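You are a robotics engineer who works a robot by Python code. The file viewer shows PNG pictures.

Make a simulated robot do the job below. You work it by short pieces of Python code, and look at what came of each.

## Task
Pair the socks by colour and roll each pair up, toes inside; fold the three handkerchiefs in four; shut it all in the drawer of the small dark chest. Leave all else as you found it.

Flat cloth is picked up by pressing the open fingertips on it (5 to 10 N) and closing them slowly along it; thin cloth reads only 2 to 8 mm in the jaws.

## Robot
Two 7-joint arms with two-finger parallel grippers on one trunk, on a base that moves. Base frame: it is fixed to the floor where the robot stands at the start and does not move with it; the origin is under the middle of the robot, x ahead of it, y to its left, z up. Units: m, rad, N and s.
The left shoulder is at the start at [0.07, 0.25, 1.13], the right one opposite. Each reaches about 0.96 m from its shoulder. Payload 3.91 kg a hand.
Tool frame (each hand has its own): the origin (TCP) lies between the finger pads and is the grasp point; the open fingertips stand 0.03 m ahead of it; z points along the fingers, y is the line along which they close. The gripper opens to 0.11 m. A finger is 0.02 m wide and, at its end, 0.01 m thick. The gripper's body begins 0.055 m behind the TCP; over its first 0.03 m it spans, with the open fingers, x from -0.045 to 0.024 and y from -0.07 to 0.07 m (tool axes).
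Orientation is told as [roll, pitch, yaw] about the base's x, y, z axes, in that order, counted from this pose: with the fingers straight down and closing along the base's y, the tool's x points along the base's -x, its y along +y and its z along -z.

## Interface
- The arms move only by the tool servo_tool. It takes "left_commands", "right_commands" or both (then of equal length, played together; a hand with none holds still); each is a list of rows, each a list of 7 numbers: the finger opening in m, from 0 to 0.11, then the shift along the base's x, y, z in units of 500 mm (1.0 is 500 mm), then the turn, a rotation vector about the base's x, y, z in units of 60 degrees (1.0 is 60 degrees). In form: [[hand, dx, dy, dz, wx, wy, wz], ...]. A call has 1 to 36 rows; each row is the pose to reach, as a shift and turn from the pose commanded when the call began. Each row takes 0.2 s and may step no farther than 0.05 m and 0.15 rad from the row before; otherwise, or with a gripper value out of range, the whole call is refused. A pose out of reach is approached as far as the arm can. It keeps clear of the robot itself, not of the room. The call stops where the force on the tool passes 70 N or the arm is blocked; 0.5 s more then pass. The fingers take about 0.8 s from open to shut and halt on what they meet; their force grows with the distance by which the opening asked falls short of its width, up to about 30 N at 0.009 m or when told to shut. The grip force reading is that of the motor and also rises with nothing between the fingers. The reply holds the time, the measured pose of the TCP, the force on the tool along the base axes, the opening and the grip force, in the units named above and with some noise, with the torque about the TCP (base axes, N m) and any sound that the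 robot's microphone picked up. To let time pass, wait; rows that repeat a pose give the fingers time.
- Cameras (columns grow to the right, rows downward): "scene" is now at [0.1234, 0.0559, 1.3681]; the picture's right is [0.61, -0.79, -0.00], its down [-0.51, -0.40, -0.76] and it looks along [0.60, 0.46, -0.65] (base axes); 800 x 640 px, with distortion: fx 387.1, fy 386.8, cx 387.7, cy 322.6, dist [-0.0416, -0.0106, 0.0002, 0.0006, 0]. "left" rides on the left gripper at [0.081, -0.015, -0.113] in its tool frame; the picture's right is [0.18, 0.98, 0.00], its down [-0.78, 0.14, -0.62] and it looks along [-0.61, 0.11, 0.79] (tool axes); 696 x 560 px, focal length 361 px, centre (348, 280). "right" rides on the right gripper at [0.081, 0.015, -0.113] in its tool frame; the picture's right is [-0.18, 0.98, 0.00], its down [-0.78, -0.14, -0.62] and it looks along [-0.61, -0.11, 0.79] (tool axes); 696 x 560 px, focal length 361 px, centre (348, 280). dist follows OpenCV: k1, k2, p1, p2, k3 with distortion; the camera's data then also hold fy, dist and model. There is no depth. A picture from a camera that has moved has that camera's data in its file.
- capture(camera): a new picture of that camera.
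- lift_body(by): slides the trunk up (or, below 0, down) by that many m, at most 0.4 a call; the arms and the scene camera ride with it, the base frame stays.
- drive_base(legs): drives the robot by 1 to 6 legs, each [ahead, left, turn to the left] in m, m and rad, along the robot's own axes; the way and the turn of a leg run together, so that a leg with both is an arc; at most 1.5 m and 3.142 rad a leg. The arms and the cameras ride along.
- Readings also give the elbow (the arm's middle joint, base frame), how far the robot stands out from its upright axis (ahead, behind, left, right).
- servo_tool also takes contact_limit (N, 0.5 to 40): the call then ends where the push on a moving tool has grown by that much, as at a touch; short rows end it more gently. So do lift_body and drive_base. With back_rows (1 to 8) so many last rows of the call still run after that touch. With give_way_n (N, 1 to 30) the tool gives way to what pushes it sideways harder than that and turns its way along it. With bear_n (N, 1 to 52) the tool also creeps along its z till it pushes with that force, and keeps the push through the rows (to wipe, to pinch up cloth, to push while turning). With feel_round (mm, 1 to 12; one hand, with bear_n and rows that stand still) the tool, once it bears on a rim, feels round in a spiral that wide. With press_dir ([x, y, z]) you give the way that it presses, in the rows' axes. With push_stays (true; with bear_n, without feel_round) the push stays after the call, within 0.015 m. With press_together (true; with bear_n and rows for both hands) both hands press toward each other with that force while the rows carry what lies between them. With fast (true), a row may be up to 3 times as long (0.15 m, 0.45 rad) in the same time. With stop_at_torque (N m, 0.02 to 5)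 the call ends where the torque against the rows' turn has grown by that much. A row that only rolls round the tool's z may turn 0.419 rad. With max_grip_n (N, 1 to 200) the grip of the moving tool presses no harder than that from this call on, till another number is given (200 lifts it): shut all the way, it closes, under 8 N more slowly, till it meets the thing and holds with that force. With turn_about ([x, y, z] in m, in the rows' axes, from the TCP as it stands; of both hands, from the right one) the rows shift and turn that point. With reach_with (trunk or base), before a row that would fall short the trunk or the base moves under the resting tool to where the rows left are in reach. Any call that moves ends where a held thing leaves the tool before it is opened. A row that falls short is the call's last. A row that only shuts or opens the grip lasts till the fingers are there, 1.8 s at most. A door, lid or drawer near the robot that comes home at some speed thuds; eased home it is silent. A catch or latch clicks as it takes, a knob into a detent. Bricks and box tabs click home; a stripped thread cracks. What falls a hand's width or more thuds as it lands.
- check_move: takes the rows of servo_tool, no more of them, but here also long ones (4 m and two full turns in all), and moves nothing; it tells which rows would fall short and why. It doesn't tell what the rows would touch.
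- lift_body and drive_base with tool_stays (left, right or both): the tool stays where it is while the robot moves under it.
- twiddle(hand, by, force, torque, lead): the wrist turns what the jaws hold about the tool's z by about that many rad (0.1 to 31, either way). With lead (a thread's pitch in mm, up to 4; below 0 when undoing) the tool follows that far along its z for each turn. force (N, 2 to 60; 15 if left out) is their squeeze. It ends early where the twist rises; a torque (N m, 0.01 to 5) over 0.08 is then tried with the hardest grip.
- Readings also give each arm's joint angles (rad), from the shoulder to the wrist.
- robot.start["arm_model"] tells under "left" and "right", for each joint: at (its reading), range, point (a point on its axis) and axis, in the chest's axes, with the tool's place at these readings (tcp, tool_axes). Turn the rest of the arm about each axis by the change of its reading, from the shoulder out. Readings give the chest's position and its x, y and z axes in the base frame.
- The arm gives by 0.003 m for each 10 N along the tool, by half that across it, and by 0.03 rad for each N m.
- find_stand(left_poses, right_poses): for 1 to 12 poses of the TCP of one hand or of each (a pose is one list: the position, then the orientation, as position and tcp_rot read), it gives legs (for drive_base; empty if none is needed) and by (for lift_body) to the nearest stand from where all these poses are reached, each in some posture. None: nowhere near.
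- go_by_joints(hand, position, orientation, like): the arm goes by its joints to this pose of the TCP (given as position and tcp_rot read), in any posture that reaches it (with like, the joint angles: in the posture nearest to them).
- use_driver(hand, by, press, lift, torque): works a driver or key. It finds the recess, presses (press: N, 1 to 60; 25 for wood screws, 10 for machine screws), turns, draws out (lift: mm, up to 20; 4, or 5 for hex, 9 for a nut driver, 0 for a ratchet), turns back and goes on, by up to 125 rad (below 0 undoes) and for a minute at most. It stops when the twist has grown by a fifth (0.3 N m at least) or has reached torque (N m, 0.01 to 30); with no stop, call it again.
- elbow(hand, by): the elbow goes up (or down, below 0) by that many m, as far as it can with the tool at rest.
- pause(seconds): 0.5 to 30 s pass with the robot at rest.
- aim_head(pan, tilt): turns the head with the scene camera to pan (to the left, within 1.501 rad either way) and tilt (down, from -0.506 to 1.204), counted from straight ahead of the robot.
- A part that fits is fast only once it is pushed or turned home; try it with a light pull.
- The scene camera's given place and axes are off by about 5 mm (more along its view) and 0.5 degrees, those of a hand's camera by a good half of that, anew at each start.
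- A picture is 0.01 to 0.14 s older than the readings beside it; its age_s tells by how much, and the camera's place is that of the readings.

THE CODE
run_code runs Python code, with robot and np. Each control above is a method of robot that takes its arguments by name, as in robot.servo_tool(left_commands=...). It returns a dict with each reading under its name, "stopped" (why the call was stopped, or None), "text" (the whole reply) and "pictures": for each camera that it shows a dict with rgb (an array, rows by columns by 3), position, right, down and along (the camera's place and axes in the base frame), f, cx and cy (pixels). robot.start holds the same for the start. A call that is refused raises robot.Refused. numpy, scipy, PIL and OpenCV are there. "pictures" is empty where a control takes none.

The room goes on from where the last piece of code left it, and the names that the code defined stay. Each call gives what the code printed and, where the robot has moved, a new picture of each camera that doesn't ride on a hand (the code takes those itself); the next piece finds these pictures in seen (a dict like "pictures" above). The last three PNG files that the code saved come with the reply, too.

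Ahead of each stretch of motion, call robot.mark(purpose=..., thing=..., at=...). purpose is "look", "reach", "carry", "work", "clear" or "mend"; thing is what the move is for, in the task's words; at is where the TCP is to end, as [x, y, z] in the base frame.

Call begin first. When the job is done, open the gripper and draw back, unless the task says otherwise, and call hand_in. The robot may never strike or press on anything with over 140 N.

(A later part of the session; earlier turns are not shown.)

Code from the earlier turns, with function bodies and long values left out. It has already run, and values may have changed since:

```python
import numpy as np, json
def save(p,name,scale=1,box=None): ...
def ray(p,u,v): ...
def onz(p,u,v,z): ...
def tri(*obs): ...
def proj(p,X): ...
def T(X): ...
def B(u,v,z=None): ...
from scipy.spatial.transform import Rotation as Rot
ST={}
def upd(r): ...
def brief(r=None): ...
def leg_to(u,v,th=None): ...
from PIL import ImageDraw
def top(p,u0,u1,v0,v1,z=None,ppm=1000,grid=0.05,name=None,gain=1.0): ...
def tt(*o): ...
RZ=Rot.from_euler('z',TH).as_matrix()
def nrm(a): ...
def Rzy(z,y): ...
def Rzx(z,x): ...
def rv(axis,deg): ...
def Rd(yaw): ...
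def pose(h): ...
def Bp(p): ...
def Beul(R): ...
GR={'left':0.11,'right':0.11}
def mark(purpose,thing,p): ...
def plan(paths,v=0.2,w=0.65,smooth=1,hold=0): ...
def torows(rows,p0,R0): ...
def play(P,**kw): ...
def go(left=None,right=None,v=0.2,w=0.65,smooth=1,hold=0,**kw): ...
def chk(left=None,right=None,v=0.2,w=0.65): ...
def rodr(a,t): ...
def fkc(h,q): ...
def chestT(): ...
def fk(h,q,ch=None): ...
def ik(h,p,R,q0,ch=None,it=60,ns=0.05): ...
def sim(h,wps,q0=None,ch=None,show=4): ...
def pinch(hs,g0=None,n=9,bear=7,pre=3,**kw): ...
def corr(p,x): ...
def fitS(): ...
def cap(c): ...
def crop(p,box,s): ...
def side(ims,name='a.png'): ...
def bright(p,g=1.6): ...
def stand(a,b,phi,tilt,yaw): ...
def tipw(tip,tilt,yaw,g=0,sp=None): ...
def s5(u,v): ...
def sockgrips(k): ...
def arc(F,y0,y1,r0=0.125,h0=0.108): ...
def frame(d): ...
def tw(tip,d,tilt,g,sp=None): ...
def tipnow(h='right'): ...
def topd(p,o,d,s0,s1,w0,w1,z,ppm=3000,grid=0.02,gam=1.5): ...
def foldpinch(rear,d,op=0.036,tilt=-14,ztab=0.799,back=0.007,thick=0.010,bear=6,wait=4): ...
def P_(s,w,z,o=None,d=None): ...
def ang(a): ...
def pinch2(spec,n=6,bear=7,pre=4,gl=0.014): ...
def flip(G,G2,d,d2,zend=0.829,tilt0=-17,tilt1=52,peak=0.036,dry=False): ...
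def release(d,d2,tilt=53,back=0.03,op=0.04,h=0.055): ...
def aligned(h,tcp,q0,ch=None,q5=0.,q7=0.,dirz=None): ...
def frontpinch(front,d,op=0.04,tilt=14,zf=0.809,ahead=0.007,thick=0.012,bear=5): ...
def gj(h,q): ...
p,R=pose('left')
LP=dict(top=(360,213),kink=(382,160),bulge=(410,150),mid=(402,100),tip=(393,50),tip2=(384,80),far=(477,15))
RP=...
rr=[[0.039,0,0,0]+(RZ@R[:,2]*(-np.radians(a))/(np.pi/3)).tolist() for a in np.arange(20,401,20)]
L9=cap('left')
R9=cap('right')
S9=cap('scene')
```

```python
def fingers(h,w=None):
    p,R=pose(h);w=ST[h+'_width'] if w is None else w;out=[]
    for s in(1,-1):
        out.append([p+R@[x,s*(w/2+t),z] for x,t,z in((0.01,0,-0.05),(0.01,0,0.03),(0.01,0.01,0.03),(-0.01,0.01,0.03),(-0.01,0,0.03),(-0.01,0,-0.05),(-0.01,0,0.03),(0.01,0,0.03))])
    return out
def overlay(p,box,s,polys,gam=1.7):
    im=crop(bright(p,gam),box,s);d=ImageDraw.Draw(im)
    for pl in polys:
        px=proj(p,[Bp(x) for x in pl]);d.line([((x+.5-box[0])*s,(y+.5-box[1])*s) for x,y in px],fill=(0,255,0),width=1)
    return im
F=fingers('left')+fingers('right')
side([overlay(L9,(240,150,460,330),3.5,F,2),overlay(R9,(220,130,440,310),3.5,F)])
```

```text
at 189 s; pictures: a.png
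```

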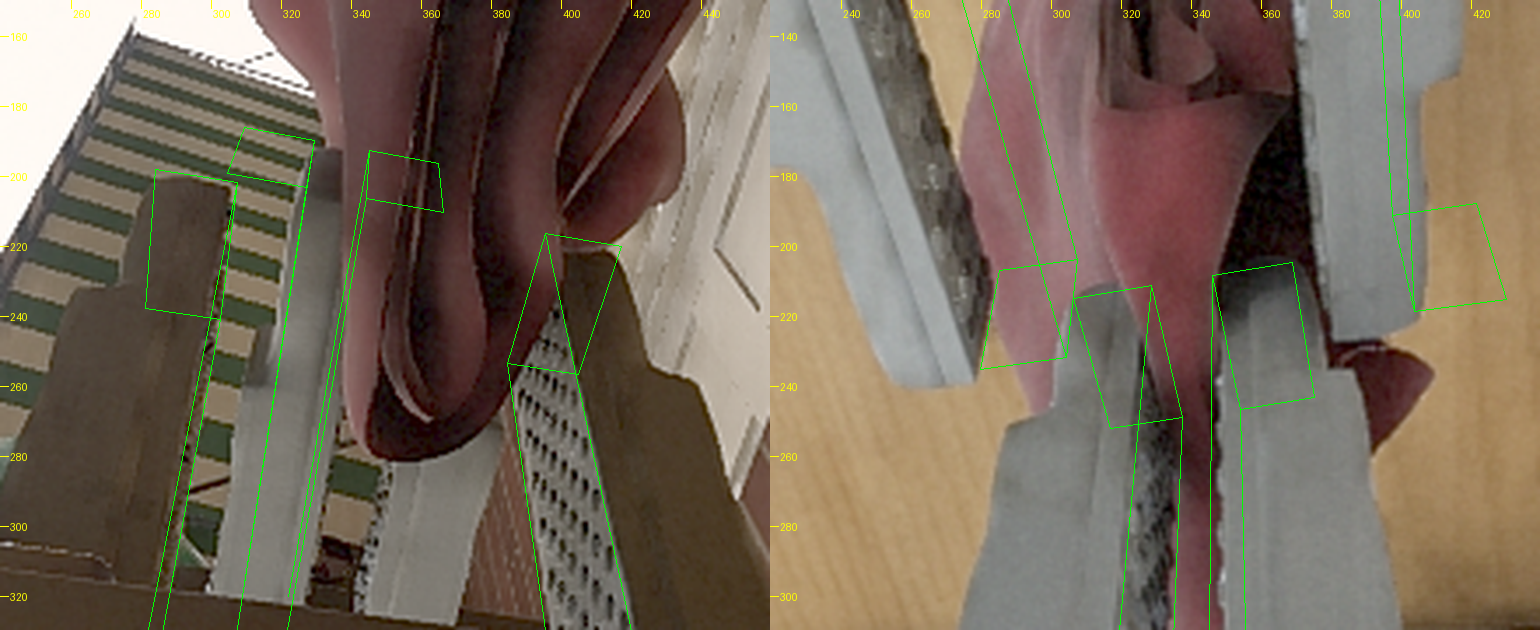

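```python
r=go(right=[tw([0.187,0.761,0.968],ang(3),0,0)],smooth=0,hold=1)
def grip(h,g,n=1,**kw):
    GR[h]=g
    r=upd(robot.servo_tool(**{h+'_commands':[[float(g),0,0,0,0,0,0]]*n},**kw))
    if r['stopped']: print('STOP',r['stopped'])
    return r
r=grip('left',0,2);brief()
if ST['left_width']>0.003 and np.linalg.norm(ST['left_force'])<4:
    r=grip('right',0.035,3);brief()
L9=cap('left');R9=cap('right');S9=cap('scene')
side([crop(bright(L9,2.0),(200,0,550,350),2),crop(bright(R9,1.6),(200,0,550,300),2),crop(bright(S9,1.5),(450,330,600,480),3.5)])
```

```text
t=191.2 stop=None base=[-0.012, 0.9893, 0.351] T=[-0.2318  0.9689] chestz=1.2299
 left: T=[0.1983 0.8102 0.9803] rot=[-0.015, -1.45, -1.187] F=[-4.6, -1.6, 0.6] w=0.006 g=30.3 q=[1.087, 0.429, -1.669, 1.932, -2.323, 0.009, -2.909] elb=[0.1688 1.3658 1.0561]
 right: T=[0.1886 0.7609 0.9976] rot=[-0.002, 0.002, -1.17] F=[4.8, 1.1, -0.2] w=0.0078 g=10.9 q=[1.81, 0.906, -1.976, 2.306, -1.606, 1.311, -0.246] elb=[0.095  0.4147 1.285 ]
at 192 s; pictures: scene, a.png
```

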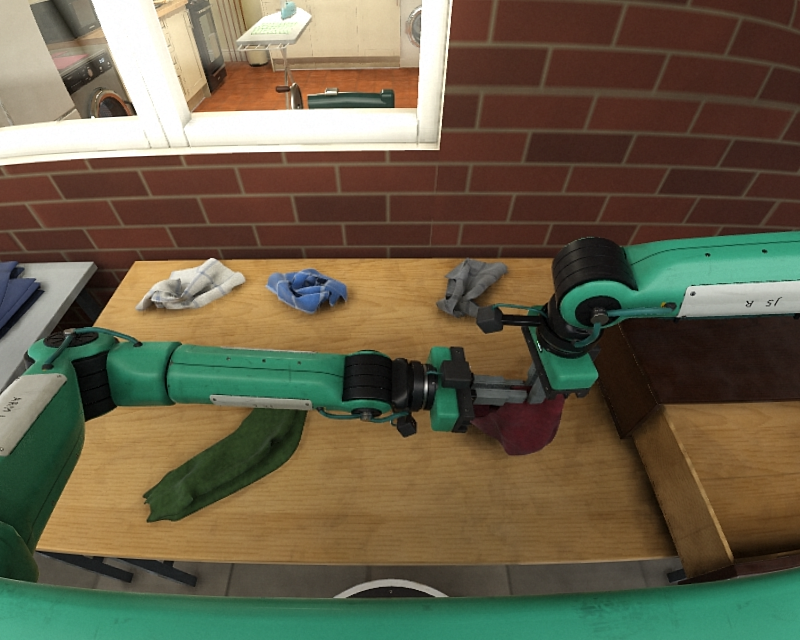

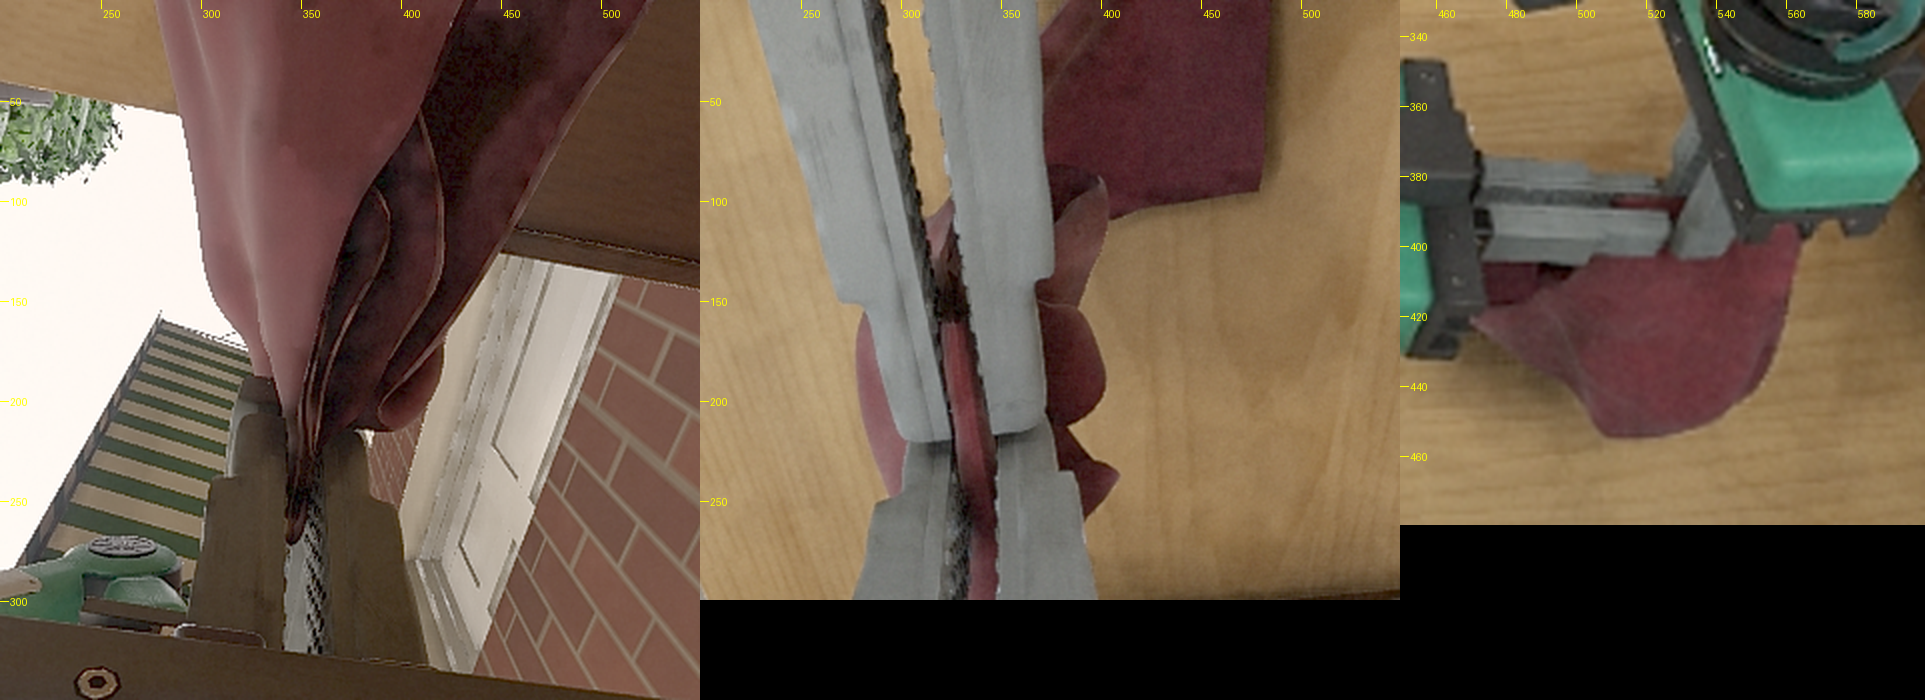

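```python
r=grip('right',0.035,4);brief()
L9=cap('left');R9=cap('right');S9=cap('scene')
side([crop(bright(L9,2.0),(200,0,550,350),2),crop(bright(R9,1.6),(200,0,550,300),2),crop(bright(S9,1.5),(450,330,600,480),3.5)])
```

```text
t=193.7 stop=None base=[-0.012, 0.9893, 0.351] T=[-0.2318  0.9689] chestz=1.2299
 left: T=[0.2001 0.8107 0.9801] rot=[0.003, -1.449, -1.199] F=[0.5, -0.2, 0.4] w=0.006 g=29.5 q=[1.082, 0.429, -1.66, 1.93, -2.327, 0.016, -2.913] elb=[0.1679 1.366  1.054 ]
 right: T=[0.1893 0.7612 0.9979] rot=[0.002, 0.004, -1.173] F=[-0.2, 0.0, 0.4] w=0.0348 g=0.0 q=[1.81, 0.906, -1.974, 2.304, -1.607, 1.311, -0.243] elb=[0.095  0.4147 1.285 ]
at 194 s; pictures: scene, a.png
```

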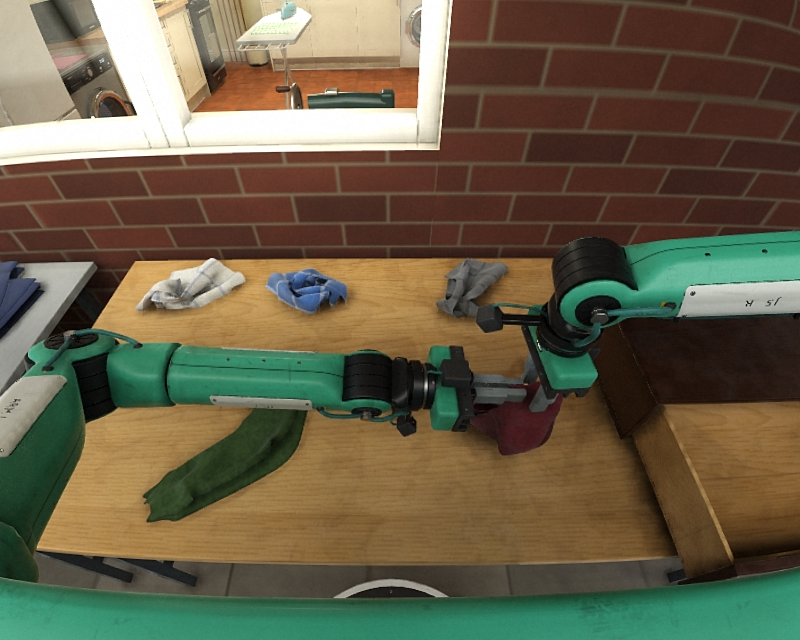

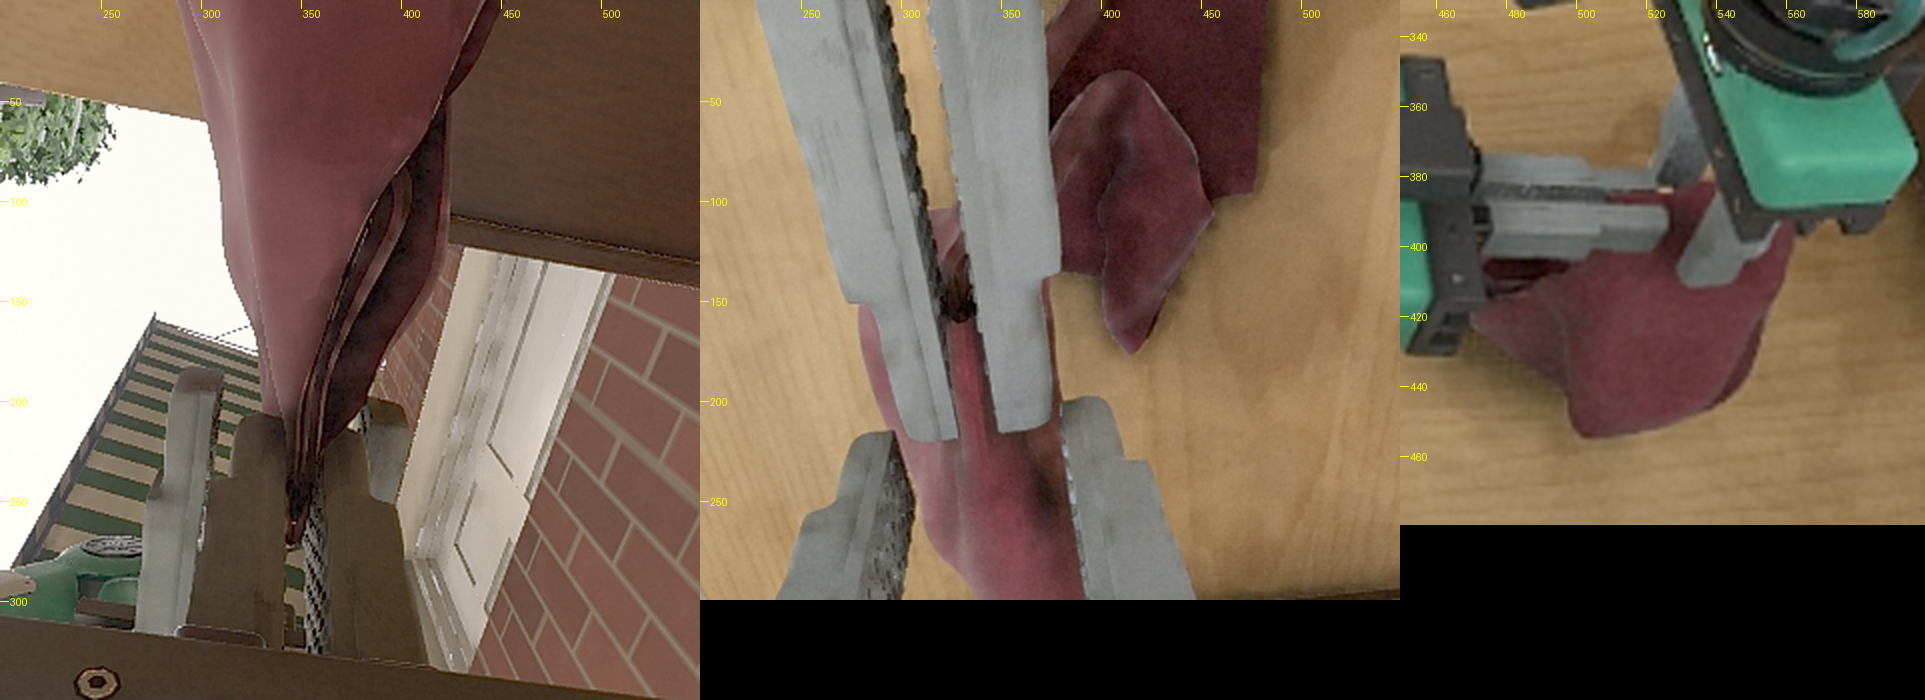

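```python
r=go(right=[tw([0.193,0.735,0.966],ang(3),0,0.035)],v=0.08)
r=grip('right',0,2);brief()
R9=cap('right');side([crop(bright(R9,1.6),(200,0,550,300),2)],'b.png')
if ST['right_width']>0.003:
    r=grip('left',0.03,2)
    r=go(right=[tw([0.189,0.761,0.969],ang(3),0,0)],v=0.06,hold=1)
    r=grip('left',0,2);brief()
L9=cap('left');R9=cap('right');S9=cap('scene')
side([crop(bright(L9,2.0),(200,0,550,350),2),crop(bright(R9,1.6),(200,0,550,300),2),crop(bright(S9,1.5),(450,330,600,480),3.5)])
```

```text
t=195.4 stop=None base=[-0.012, 0.9893, 0.351] T=[-0.2318  0.9689] chestz=1.2299
 left: T=[0.2    0.8106 0.9801] rot=[0.003, -1.449, -1.201] F=[0.0, -0.4, 0.5] w=0.006 g=29.9 q=[1.082, 0.429, -1.66, 1.93, -2.327, 0.016, -2.913] elb=[0.1679 1.366  1.054 ]
 right: T=[0.191  0.7344 0.9959] rot=[-0.011, -0.002, -1.157] F=[0.1, 0.0, 0.0] w=0.0066 g=30.3 q=[1.812, 0.979, -1.984, 2.299, -1.607, 1.328, -0.337] elb=[0.0723 0.3965 1.279 ]
t=199.3 stop=None base=[-0.012, 0.9893, 0.351] T=[-0.2318  0.9689] chestz=1.2299
 left: T=[0.199  0.8101 0.9805] rot=[0.03, -1.445, -1.231] F=[-1.7, -1.8, 0.3] w=0.0072 g=17.3 q=[1.086, 0.429, -1.663, 1.934, -2.327, 0.017, -2.913] elb=[0.1688 1.3658 1.0551]
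 right: T=[0.1899 0.7613 0.9988] rot=[0.005, 0.005, -1.166] F=[2.4, 1.0, -0.1] w=0.0066 g=29.8 q=[1.798, 0.911, -1.958, 2.306, -1.613, 1.318, -0.251] elb=[0.0933 0.4131 1.2821]
at 201 s; pictures: scene, b.png, a.png
```

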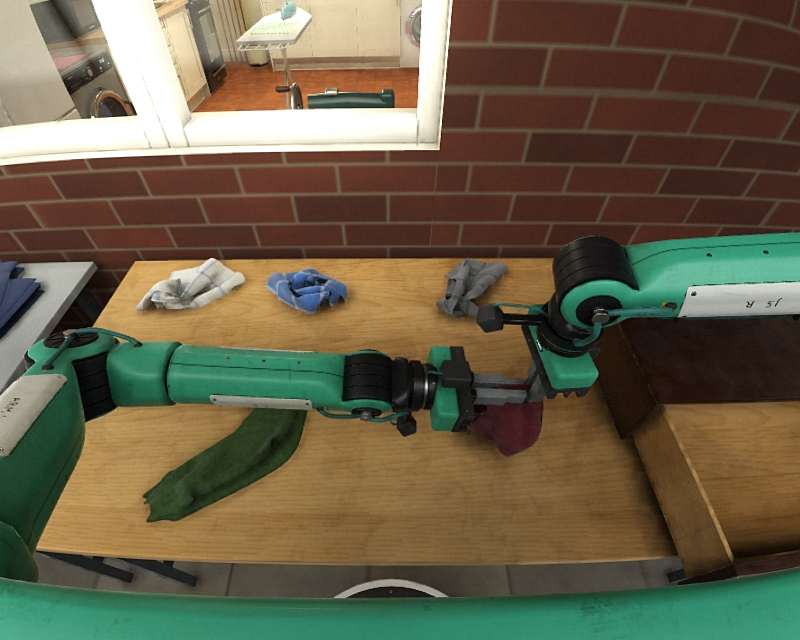

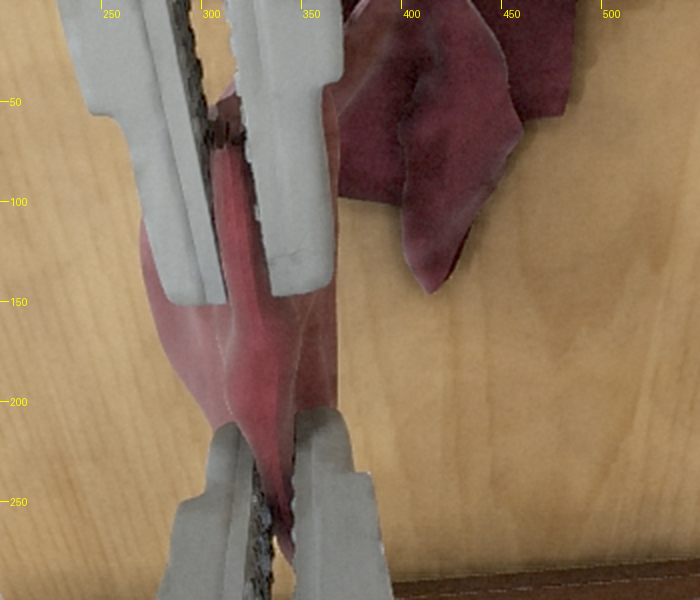

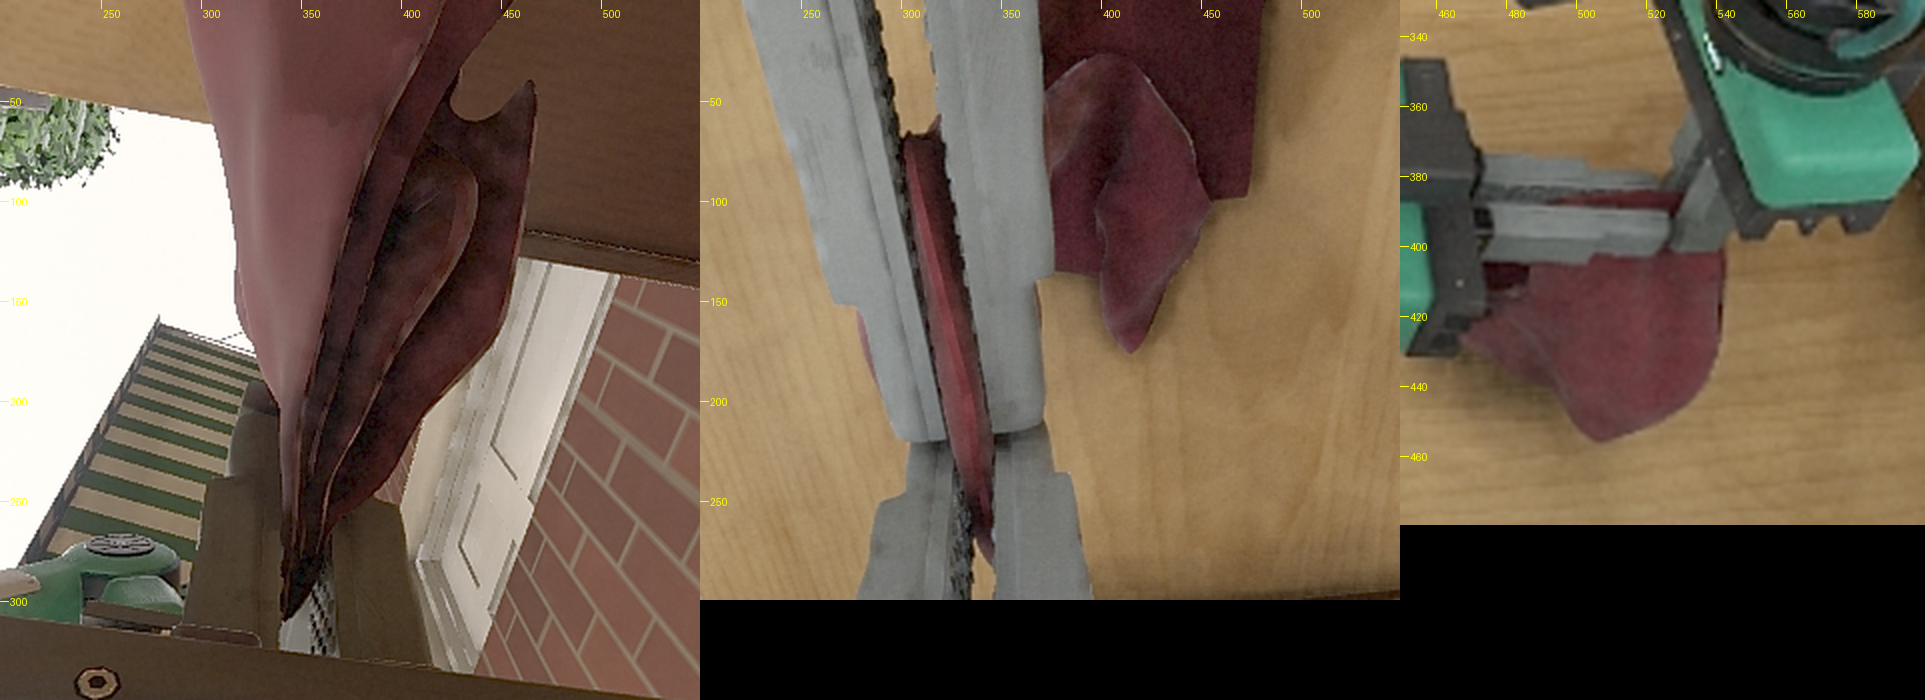

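```python
def onv(p,a,b,v):
    o,d=ray(p,a,b);oT=T(o);dT=RZ.T@d;return oT+dT*(v-oT[1])/dT[1]
for px in((465,40),(435,90),(405,70),(446,170)): print(px,onv(L9,*px,0.805),onv(L9,*px,0.825))
mark('mend','red socks',[0.14,0.75,1.10])
r=grip('left',0.042,2)
r=go(right=[tw([0.188,0.705,0.985],ang(3),0,0),tw([0.15,0.69,1.07],ang(3),0,0),tw([0.135,0.715,1.075],ang(3),0,0),tw([0.14,0.752,1.075],ang(3),0,0)],v=0.12,hold=2);brief()
L9=cap('left');R9=cap('right');S9=cap('scene')
side([crop(bright(L9,2.0),(100,0,550,400),1.6),crop(bright(R9,1.6),(200,0,550,300),1.8),crop(bright(S9,1.5),(440,330,620,520),3.2)])
```

```text
(465, 40) [0.2204 0.805  0.9018] [0.2143 0.825  0.9037]
(435, 90) [0.2154 0.805  0.916 ] [0.2102 0.825  0.9157]
(405, 70) [0.2047 0.805  0.9123] [0.2011 0.825  0.9126]
(446, 170) [0.2267 0.805  0.9393] [0.2197 0.825  0.9354]
t=205.5 stop=None base=[-0.012, 0.9892, 0.351] T=[-0.2318  0.9688] chestz=1.2298
 left: T=[0.2    0.8104 0.9804] rot=[0.021, -1.445, -1.222] F=[0.2, -0.2, 0.2] w=0.0423 g=0.0 q=[1.093, 0.429, -1.669, 1.93, -2.323, 0.014, -2.909] elb=[0.17   1.3662 1.057 ]
 right: T=[0.1401 0.7523 1.1053] rot=[0.002, -0.003, -1.167] F=[-0.1, -0.1, -0.2] w=0.0066 g=30.0 q=[2.047, 0.986, -1.85, 2.435, -1.316, 1.461, -0.227] elb=[0.0518 0.3957 1.3341]
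at 207 s; pictures: scene, a.png
```

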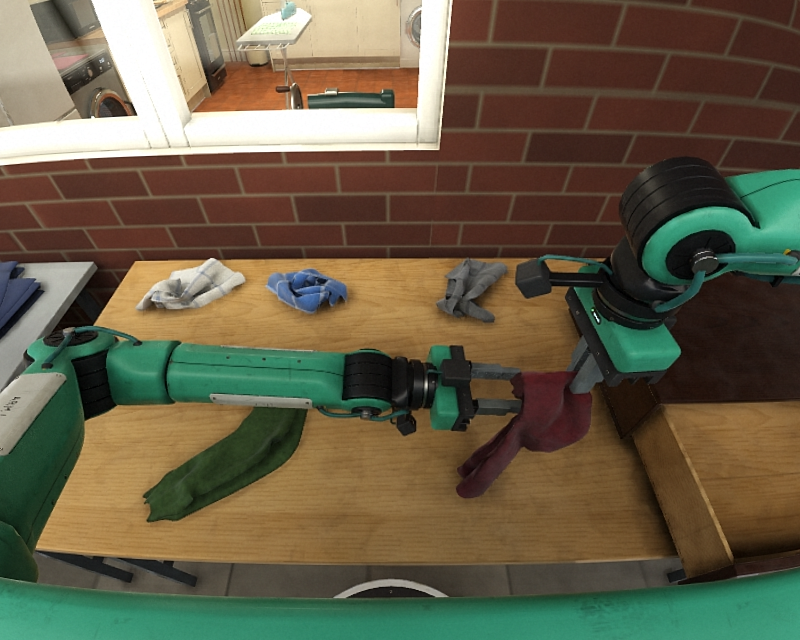

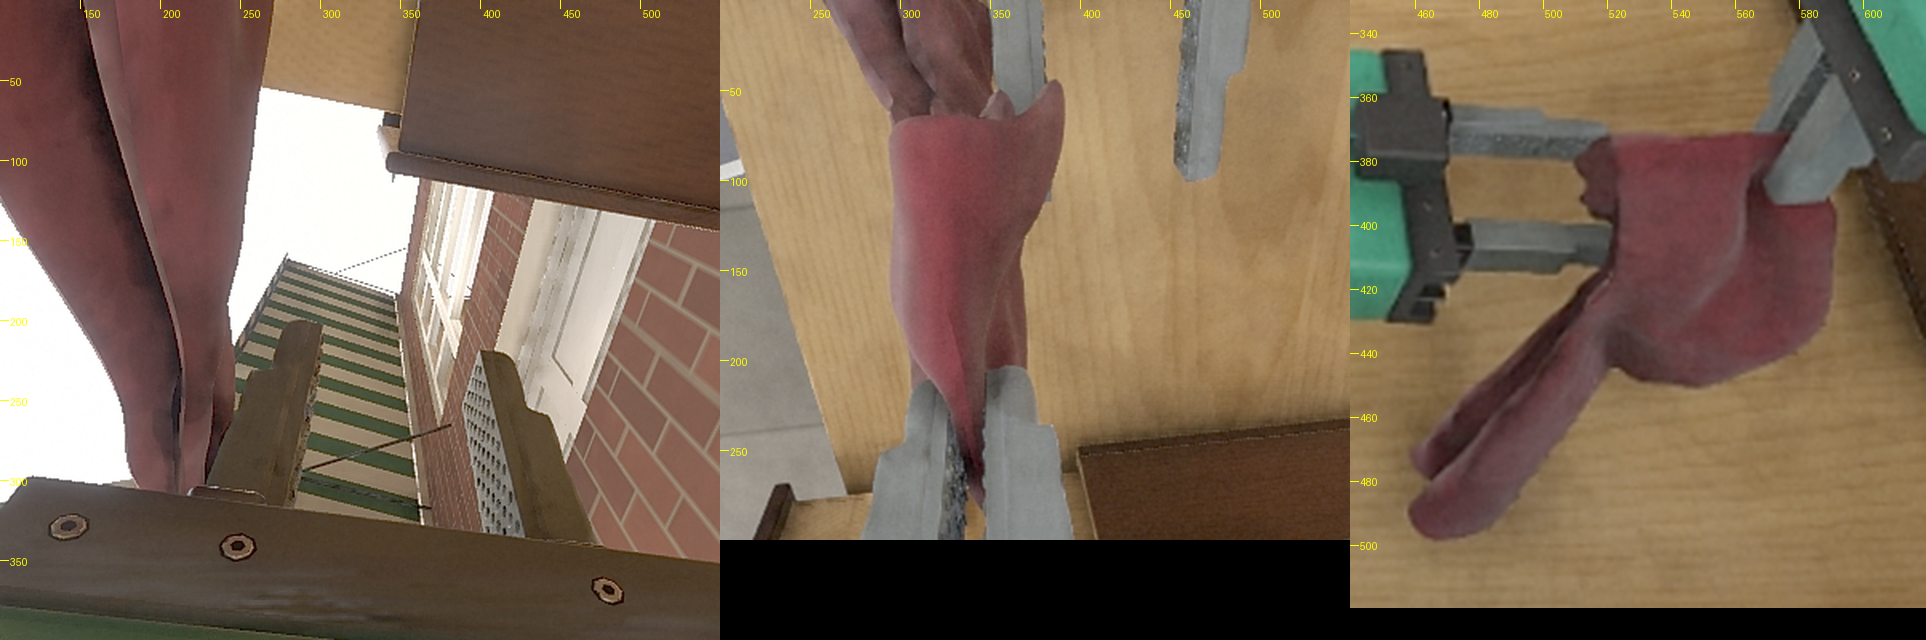

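```python
r=go(right=[tw([0.143,0.766,1.075],ang(3),0,0),tw([0.180,0.766,1.073],ang(3),0,0),tw([0.178,0.766,1.028],ang(3),0,0)],v=0.07,hold=2);brief()
L9=cap('left');R9=cap('right');S9=cap('scene')
side([crop(bright(L9,2.0),(100,0,550,400),1.6),crop(bright(R9,1.6),(200,0,550,300),1.8),crop(bright(S9,1.5),(440,330,620,520),3.2)])
```

```text
t=209.6 stop=None base=[-0.012, 0.9893, 0.351] T=[-0.2318  0.9689] chestz=1.2296
 left: T=[0.2001 0.8105 0.9805] rot=[0.023, -1.445, -1.223] F=[0.3, -0.2, 0.2] w=0.0423 g=0.1 q=[1.093, 0.429, -1.667, 1.93, -2.323, 0.014, -2.909] elb=[0.17   1.3662 1.057 ]
 right: T=[0.1781 0.7665 1.0581] rot=[0.002, -0.003, -1.167] F=[-0.1, -0.1, -0.2] w=0.0066 g=29.7 q=[1.932, 0.909, -1.909, 2.34, -1.45, 1.388, -0.239] elb=[0.0851 0.4141 1.3161]
at 210 s; pictures: scene, a.png
```

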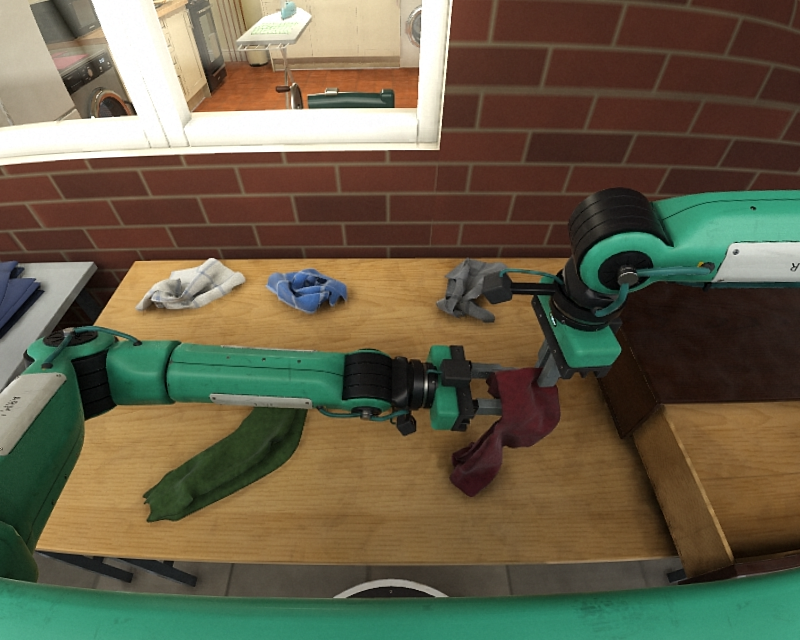

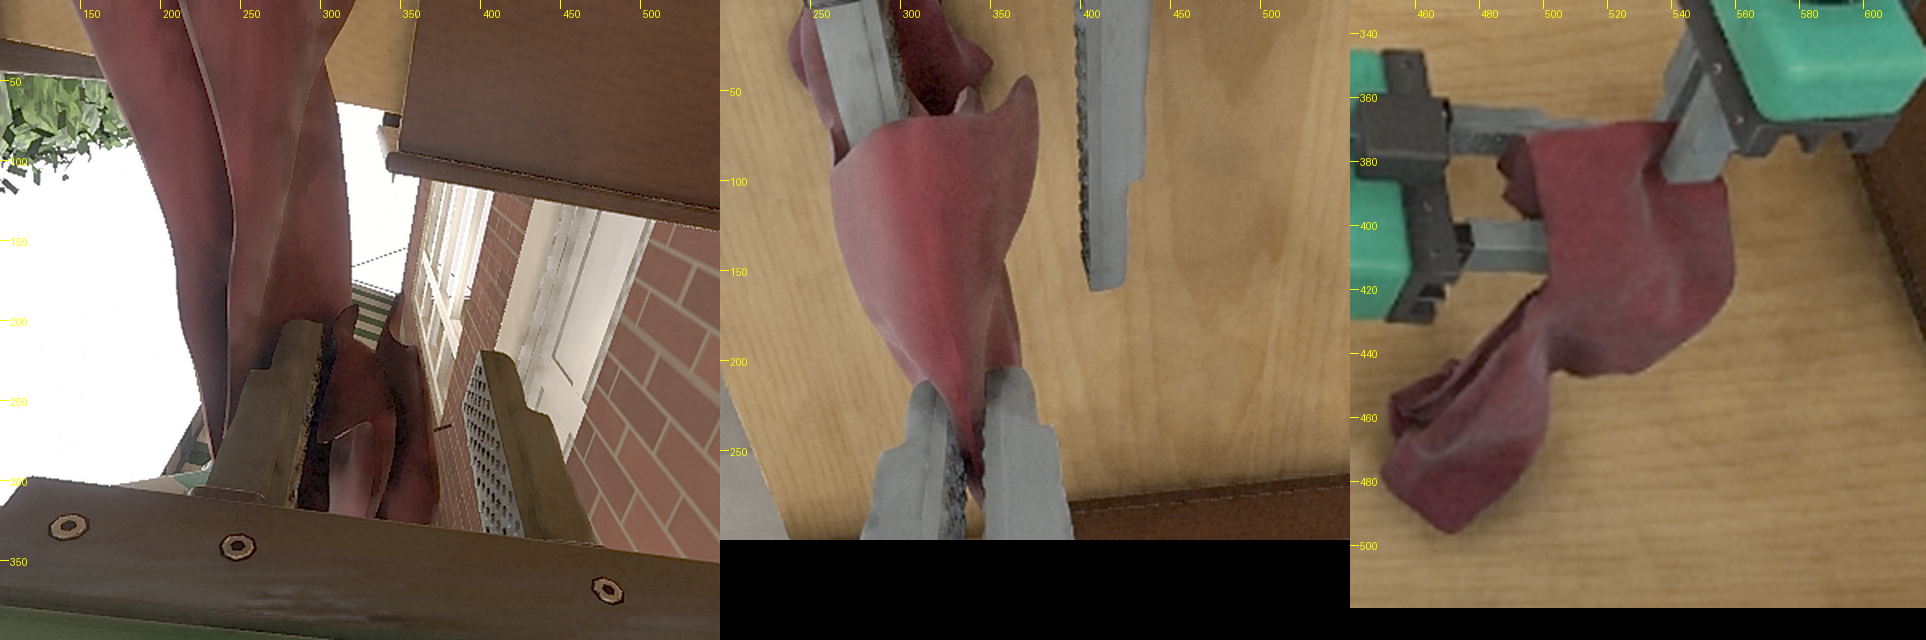

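```python
r=go(right=[tw([0.182,0.766,1.009],ang(3),0,0)],v=0.06)
r=grip('left',0,2);brief()
L9=cap('left');side([crop(bright(L9,2.0),(100,0,550,400),1.6)],'b.png')
if ST['left_width']>0.002:
    r=grip('right',0.03,2)
    mark('clear','red socks',[0.19,0.67,1.09])
    r=go(right=[tw([0.184,0.74,1.05],ang(3),0,0.03),tw([0.19,0.67,1.06],ang(3),0,0.05)],v=0.15,hold=2);brief()
L9=cap('left');R9=cap('right');S9=cap('scene')
side([crop(bright(L9,2.0),(100,0,550,400),1.6),crop(bright(R9,1.6),(200,0,550,300),1.8),crop(bright(S9,1.5),(440,330,620,520),3.2)])
```

```text
t=216.4 stop=None base=[-0.012, 0.9893, 0.351] T=[-0.2318  0.9689] chestz=1.2296
 left: T=[0.2001 0.81   0.9805] rot=[0.016, -1.444, -1.215] F=[-0.6, -0.7, -0.1] w=0.0042 g=29.9 q=[1.094, 0.428, -1.669, 1.93, -2.323, 0.014, -2.908] elb=[0.1701 1.3653 1.058 ]
 right: T=[0.1827 0.7657 1.0393] rot=[0.0, 0.002, -1.167] F=[1.1, 0.5, 0.0] w=0.0066 g=30.0 q=[1.892, 0.908, -1.927, 2.328, -1.499, 1.361, -0.244] elb=[0.0886 0.4149 1.3059]
t=219.2 stop=None base=[-0.012, 0.9893, 0.351] T=[-0.2318  0.9689] chestz=1.2296
 left: T=[0.2004 0.8102 0.9804] rot=[0.01, -1.443, -1.21] F=[0.4, -0.3, 0.2] w=0.0042 g=29.9 q=[1.094, 0.428, -1.669, 1.93, -2.321, 0.014, -2.908] elb=[0.1703 1.3664 1.0579]
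 right: T=[0.1903 0.6696 1.0904] rot=[-0.002, 0.002, -1.164] F=[0.0, 0.2, -0.1] w=0.0495 g=0.0 q=[2.009, 1.185, -1.899, 2.295, -1.398, 1.525, -0.55] elb=[-0.0069  0.3553  1.2951]
at 219 s; pictures: scene, b.png, a.png
```

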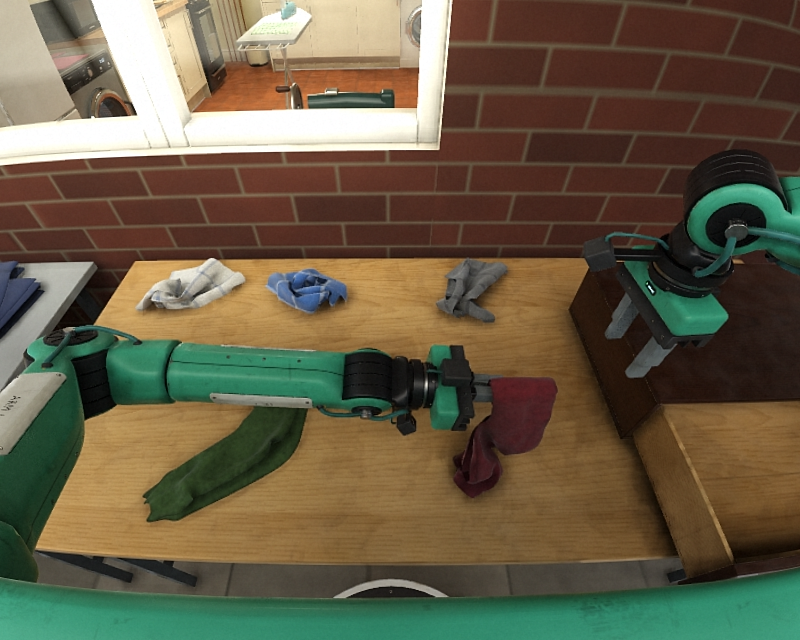

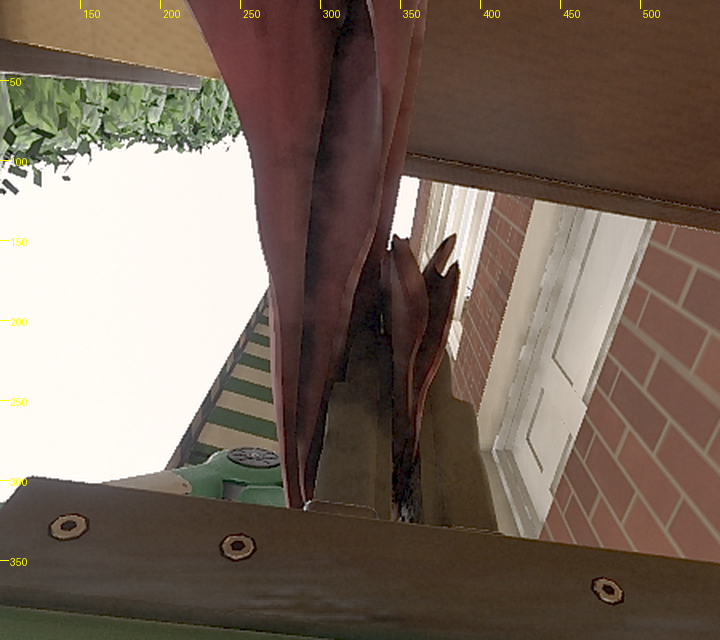

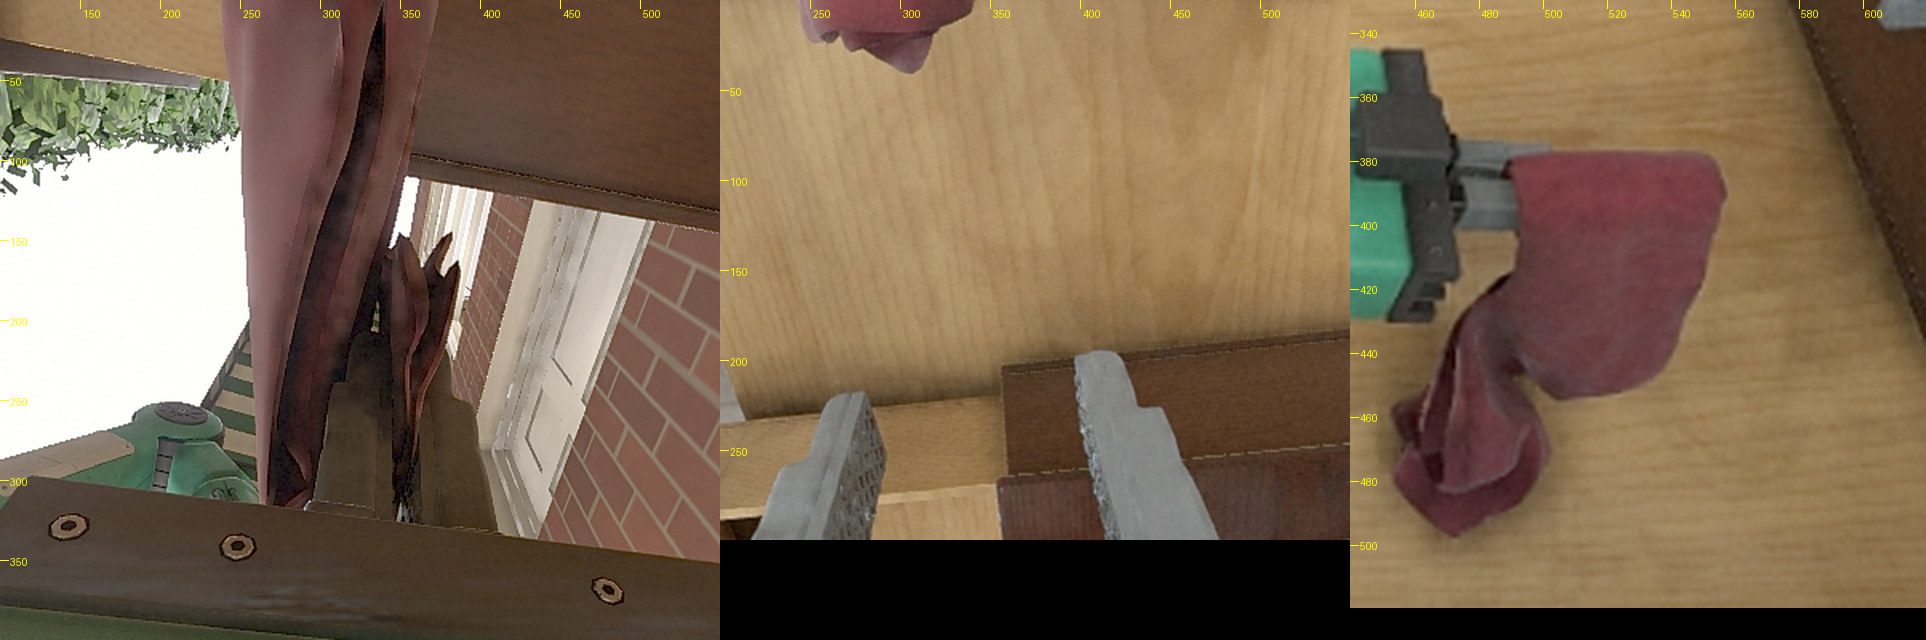

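```python
def spin(h,deg,step=17,**kw):
    p,R=pose(h);n=int(np.ceil(abs(deg)/step));ax=RZ@R[:,2]
    rr=[[float(GR[h]),0,0,0]+(ax*np.radians(a)/(np.pi/3)).tolist() for a in np.linspace(0,deg,n+1)[1:]]
    r=upd(robot.servo_tool(**{h+'_commands':rr},**kw))
    if r['stopped']: print('STOP',r['stopped'])
    return r
mark('work','red socks',pose('left')[0])
r=spin('left',-230);brief()
L9=cap('left');S9=cap('scene')
side([crop(bright(L9,1.6),(100,0,550,400),1.6),crop(bright(S9,1.5),(400,320,620,520),3.2)])
```

```text
t=222.4 stop=None base=[-0.012, 0.9893, 0.351] T=[-0.2318  0.9689] chestz=1.2299
 left: T=[0.2006 0.8101 0.9796] rot=[1.4, 0.693, -2.889] F=[0.5, -0.8, 0.6] w=0.0042 g=29.8 q=[0.646, 0.361, -1.161, 1.923, -1.714, 0.469, 0.211] elb=[0.076  1.3423 0.931 ]
 right: T=[0.19   0.6696 1.0904] rot=[-0.002, 0.0, -1.164] F=[-0.1, 0.0, 0.0] w=0.0495 g=0.0 q=[2.009, 1.183, -1.899, 2.293, -1.4, 1.525, -0.548] elb=[-0.0059  0.3547  1.296 ]
at 224 s; pictures: scene, a.png
```

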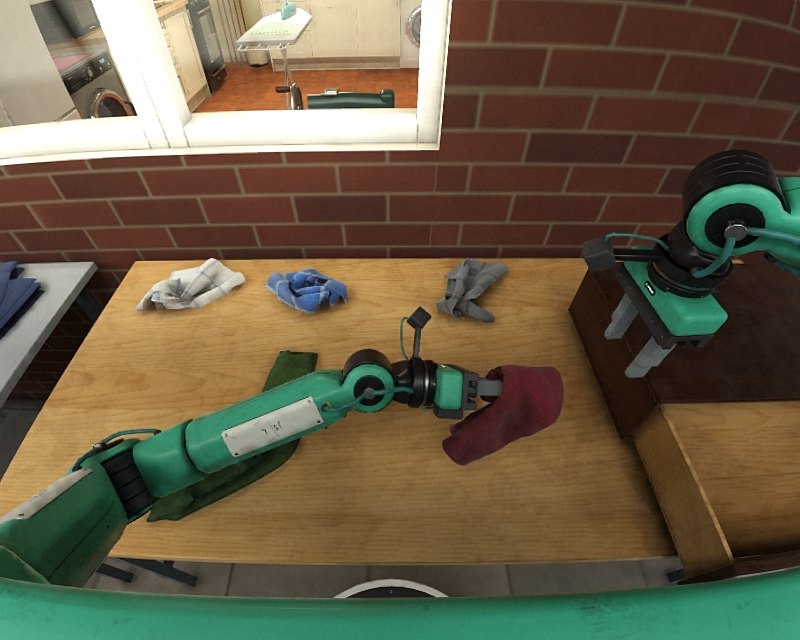

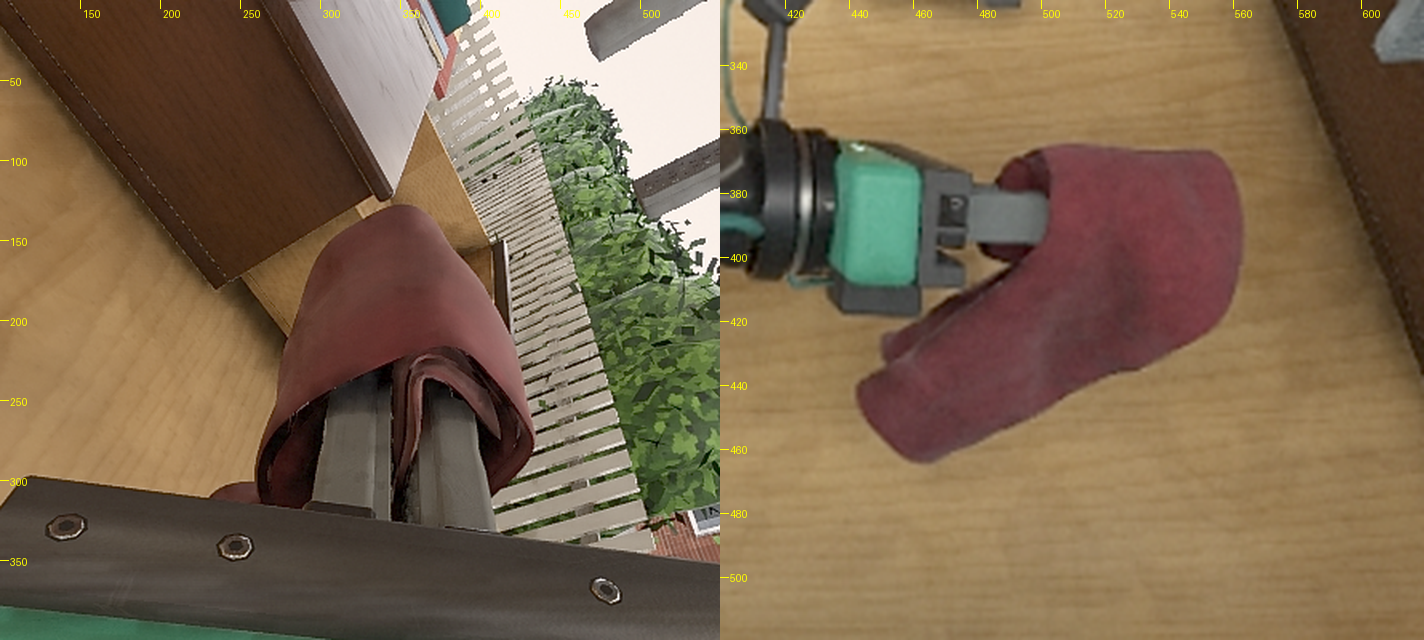

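```python
qB,p,R,P,e=aligned('left',np.array([0.20,0.81,0.975]),[1.1,0.4,-1.6,1.9],dirz=-np.sin(np.radians(14)))
qB[4]=0.2;qB[6]=1.3
def roll_track(h,q0,q1,n=10):
    Rp=None;tot=0
    for a in np.linspace(0,1,n+1):
        p,R,P,A=fk(h,q0+(q1-q0)*a)
        if Rp is not None: tot+=np.degrees(Rot.from_matrix(Rp.T@R).as_rotvec()[2])
        Rp=R;print(round(a,1),p,R[:,2],round(tot))
print(qB);roll_track('left',np.array(ST['left_joint angles']),qB,5)
r=gj('left',qB);brief()
L9=cap('left');S9=cap('scene')
side([crop(bright(L9,1.6),(100,0,550,400),1.6),crop(bright(S9,1.5),(400,320,620,520),3.2)])
```

```text
[ 1.2778  0.3978 -1.8259  1.9164  0.2     0.      1.3   ]
0.0 [0.1978 0.8084 0.9808] [ 0.0104 -0.9912 -0.1317] 0
0.2 [0.1716 0.7956 1.005 ] [-0.1148 -0.9923 -0.0471] -28
0.4 [0.1608 0.79   1.0179] [-0.1654 -0.9862 -0.0029] -57
0.6 [0.1643 0.7892 1.0171] [-0.1536 -0.988  -0.0166] -88
0.8 [0.1787 0.7945 1.002 ] [-0.1011 -0.99   -0.0979] -118
1.0 [0.2   0.81  0.975] [-0.0316 -0.9698 -0.2419] -149
Traceback (most recent call last):
  File "code75", line 11, in <module>
    r=gj('left',qB);brief()
  File "code63", line 4, in gj
    r=upd(robot.go_by_joints(hand=h,position=Bp(p),orientation=Beul(R),like=[float(x) for x in q]))
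          ~~~~~~~~~~~~~~~~~~^^^^^^^^^^^^^^^^^^^^^^^^^^^^^^^^^^^^^^^^^^^^^^^^^^^^^^^^^^^^^^^^^^^^^^
Refused: it found no way there; nothing moved
at 224 s; pictures: scene
```

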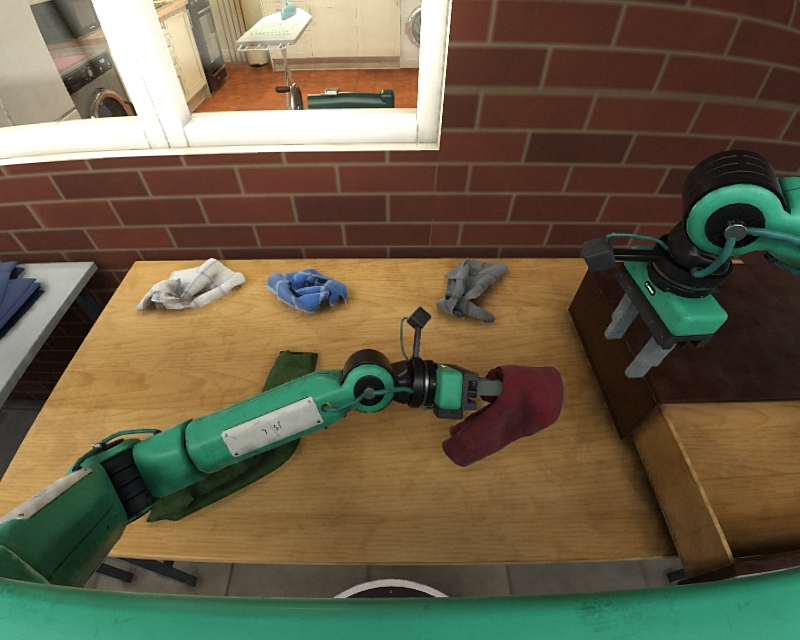

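```python
def chkrows(h,rows):
    p0,R0=pose(h);out=[];acc=np.zeros(3)
    # unwrapped rotation vectors
    prev=np.zeros(3)
    for p,R in rows:
        r=Rot.from_matrix(R@R0.T).as_rotvec();n=np.linalg.norm(r)
        if n>1e-6:
            c=[r/n*(n+2*np.pi*k) for k in(-1,0,1)];r=min(c,key=lambda x:np.linalg.norm(x-prev))
        prev=r;out.append([float(GR[h])]+(RZ@(p-p0)/0.5).tolist()+(RZ@r/(np.pi/3)).tolist())
    return out
p,R=pose('left')
rr=[[0,0,0,0]+(RZ@R[:,2]*(-np.radians(a))/(np.pi/3)).tolist() for a in np.arange(15,400,15)]
print(robot.check_move(left_commands=rr)['text'])
```

```text
every row is in reach
at 224 s; pictures: scene
```

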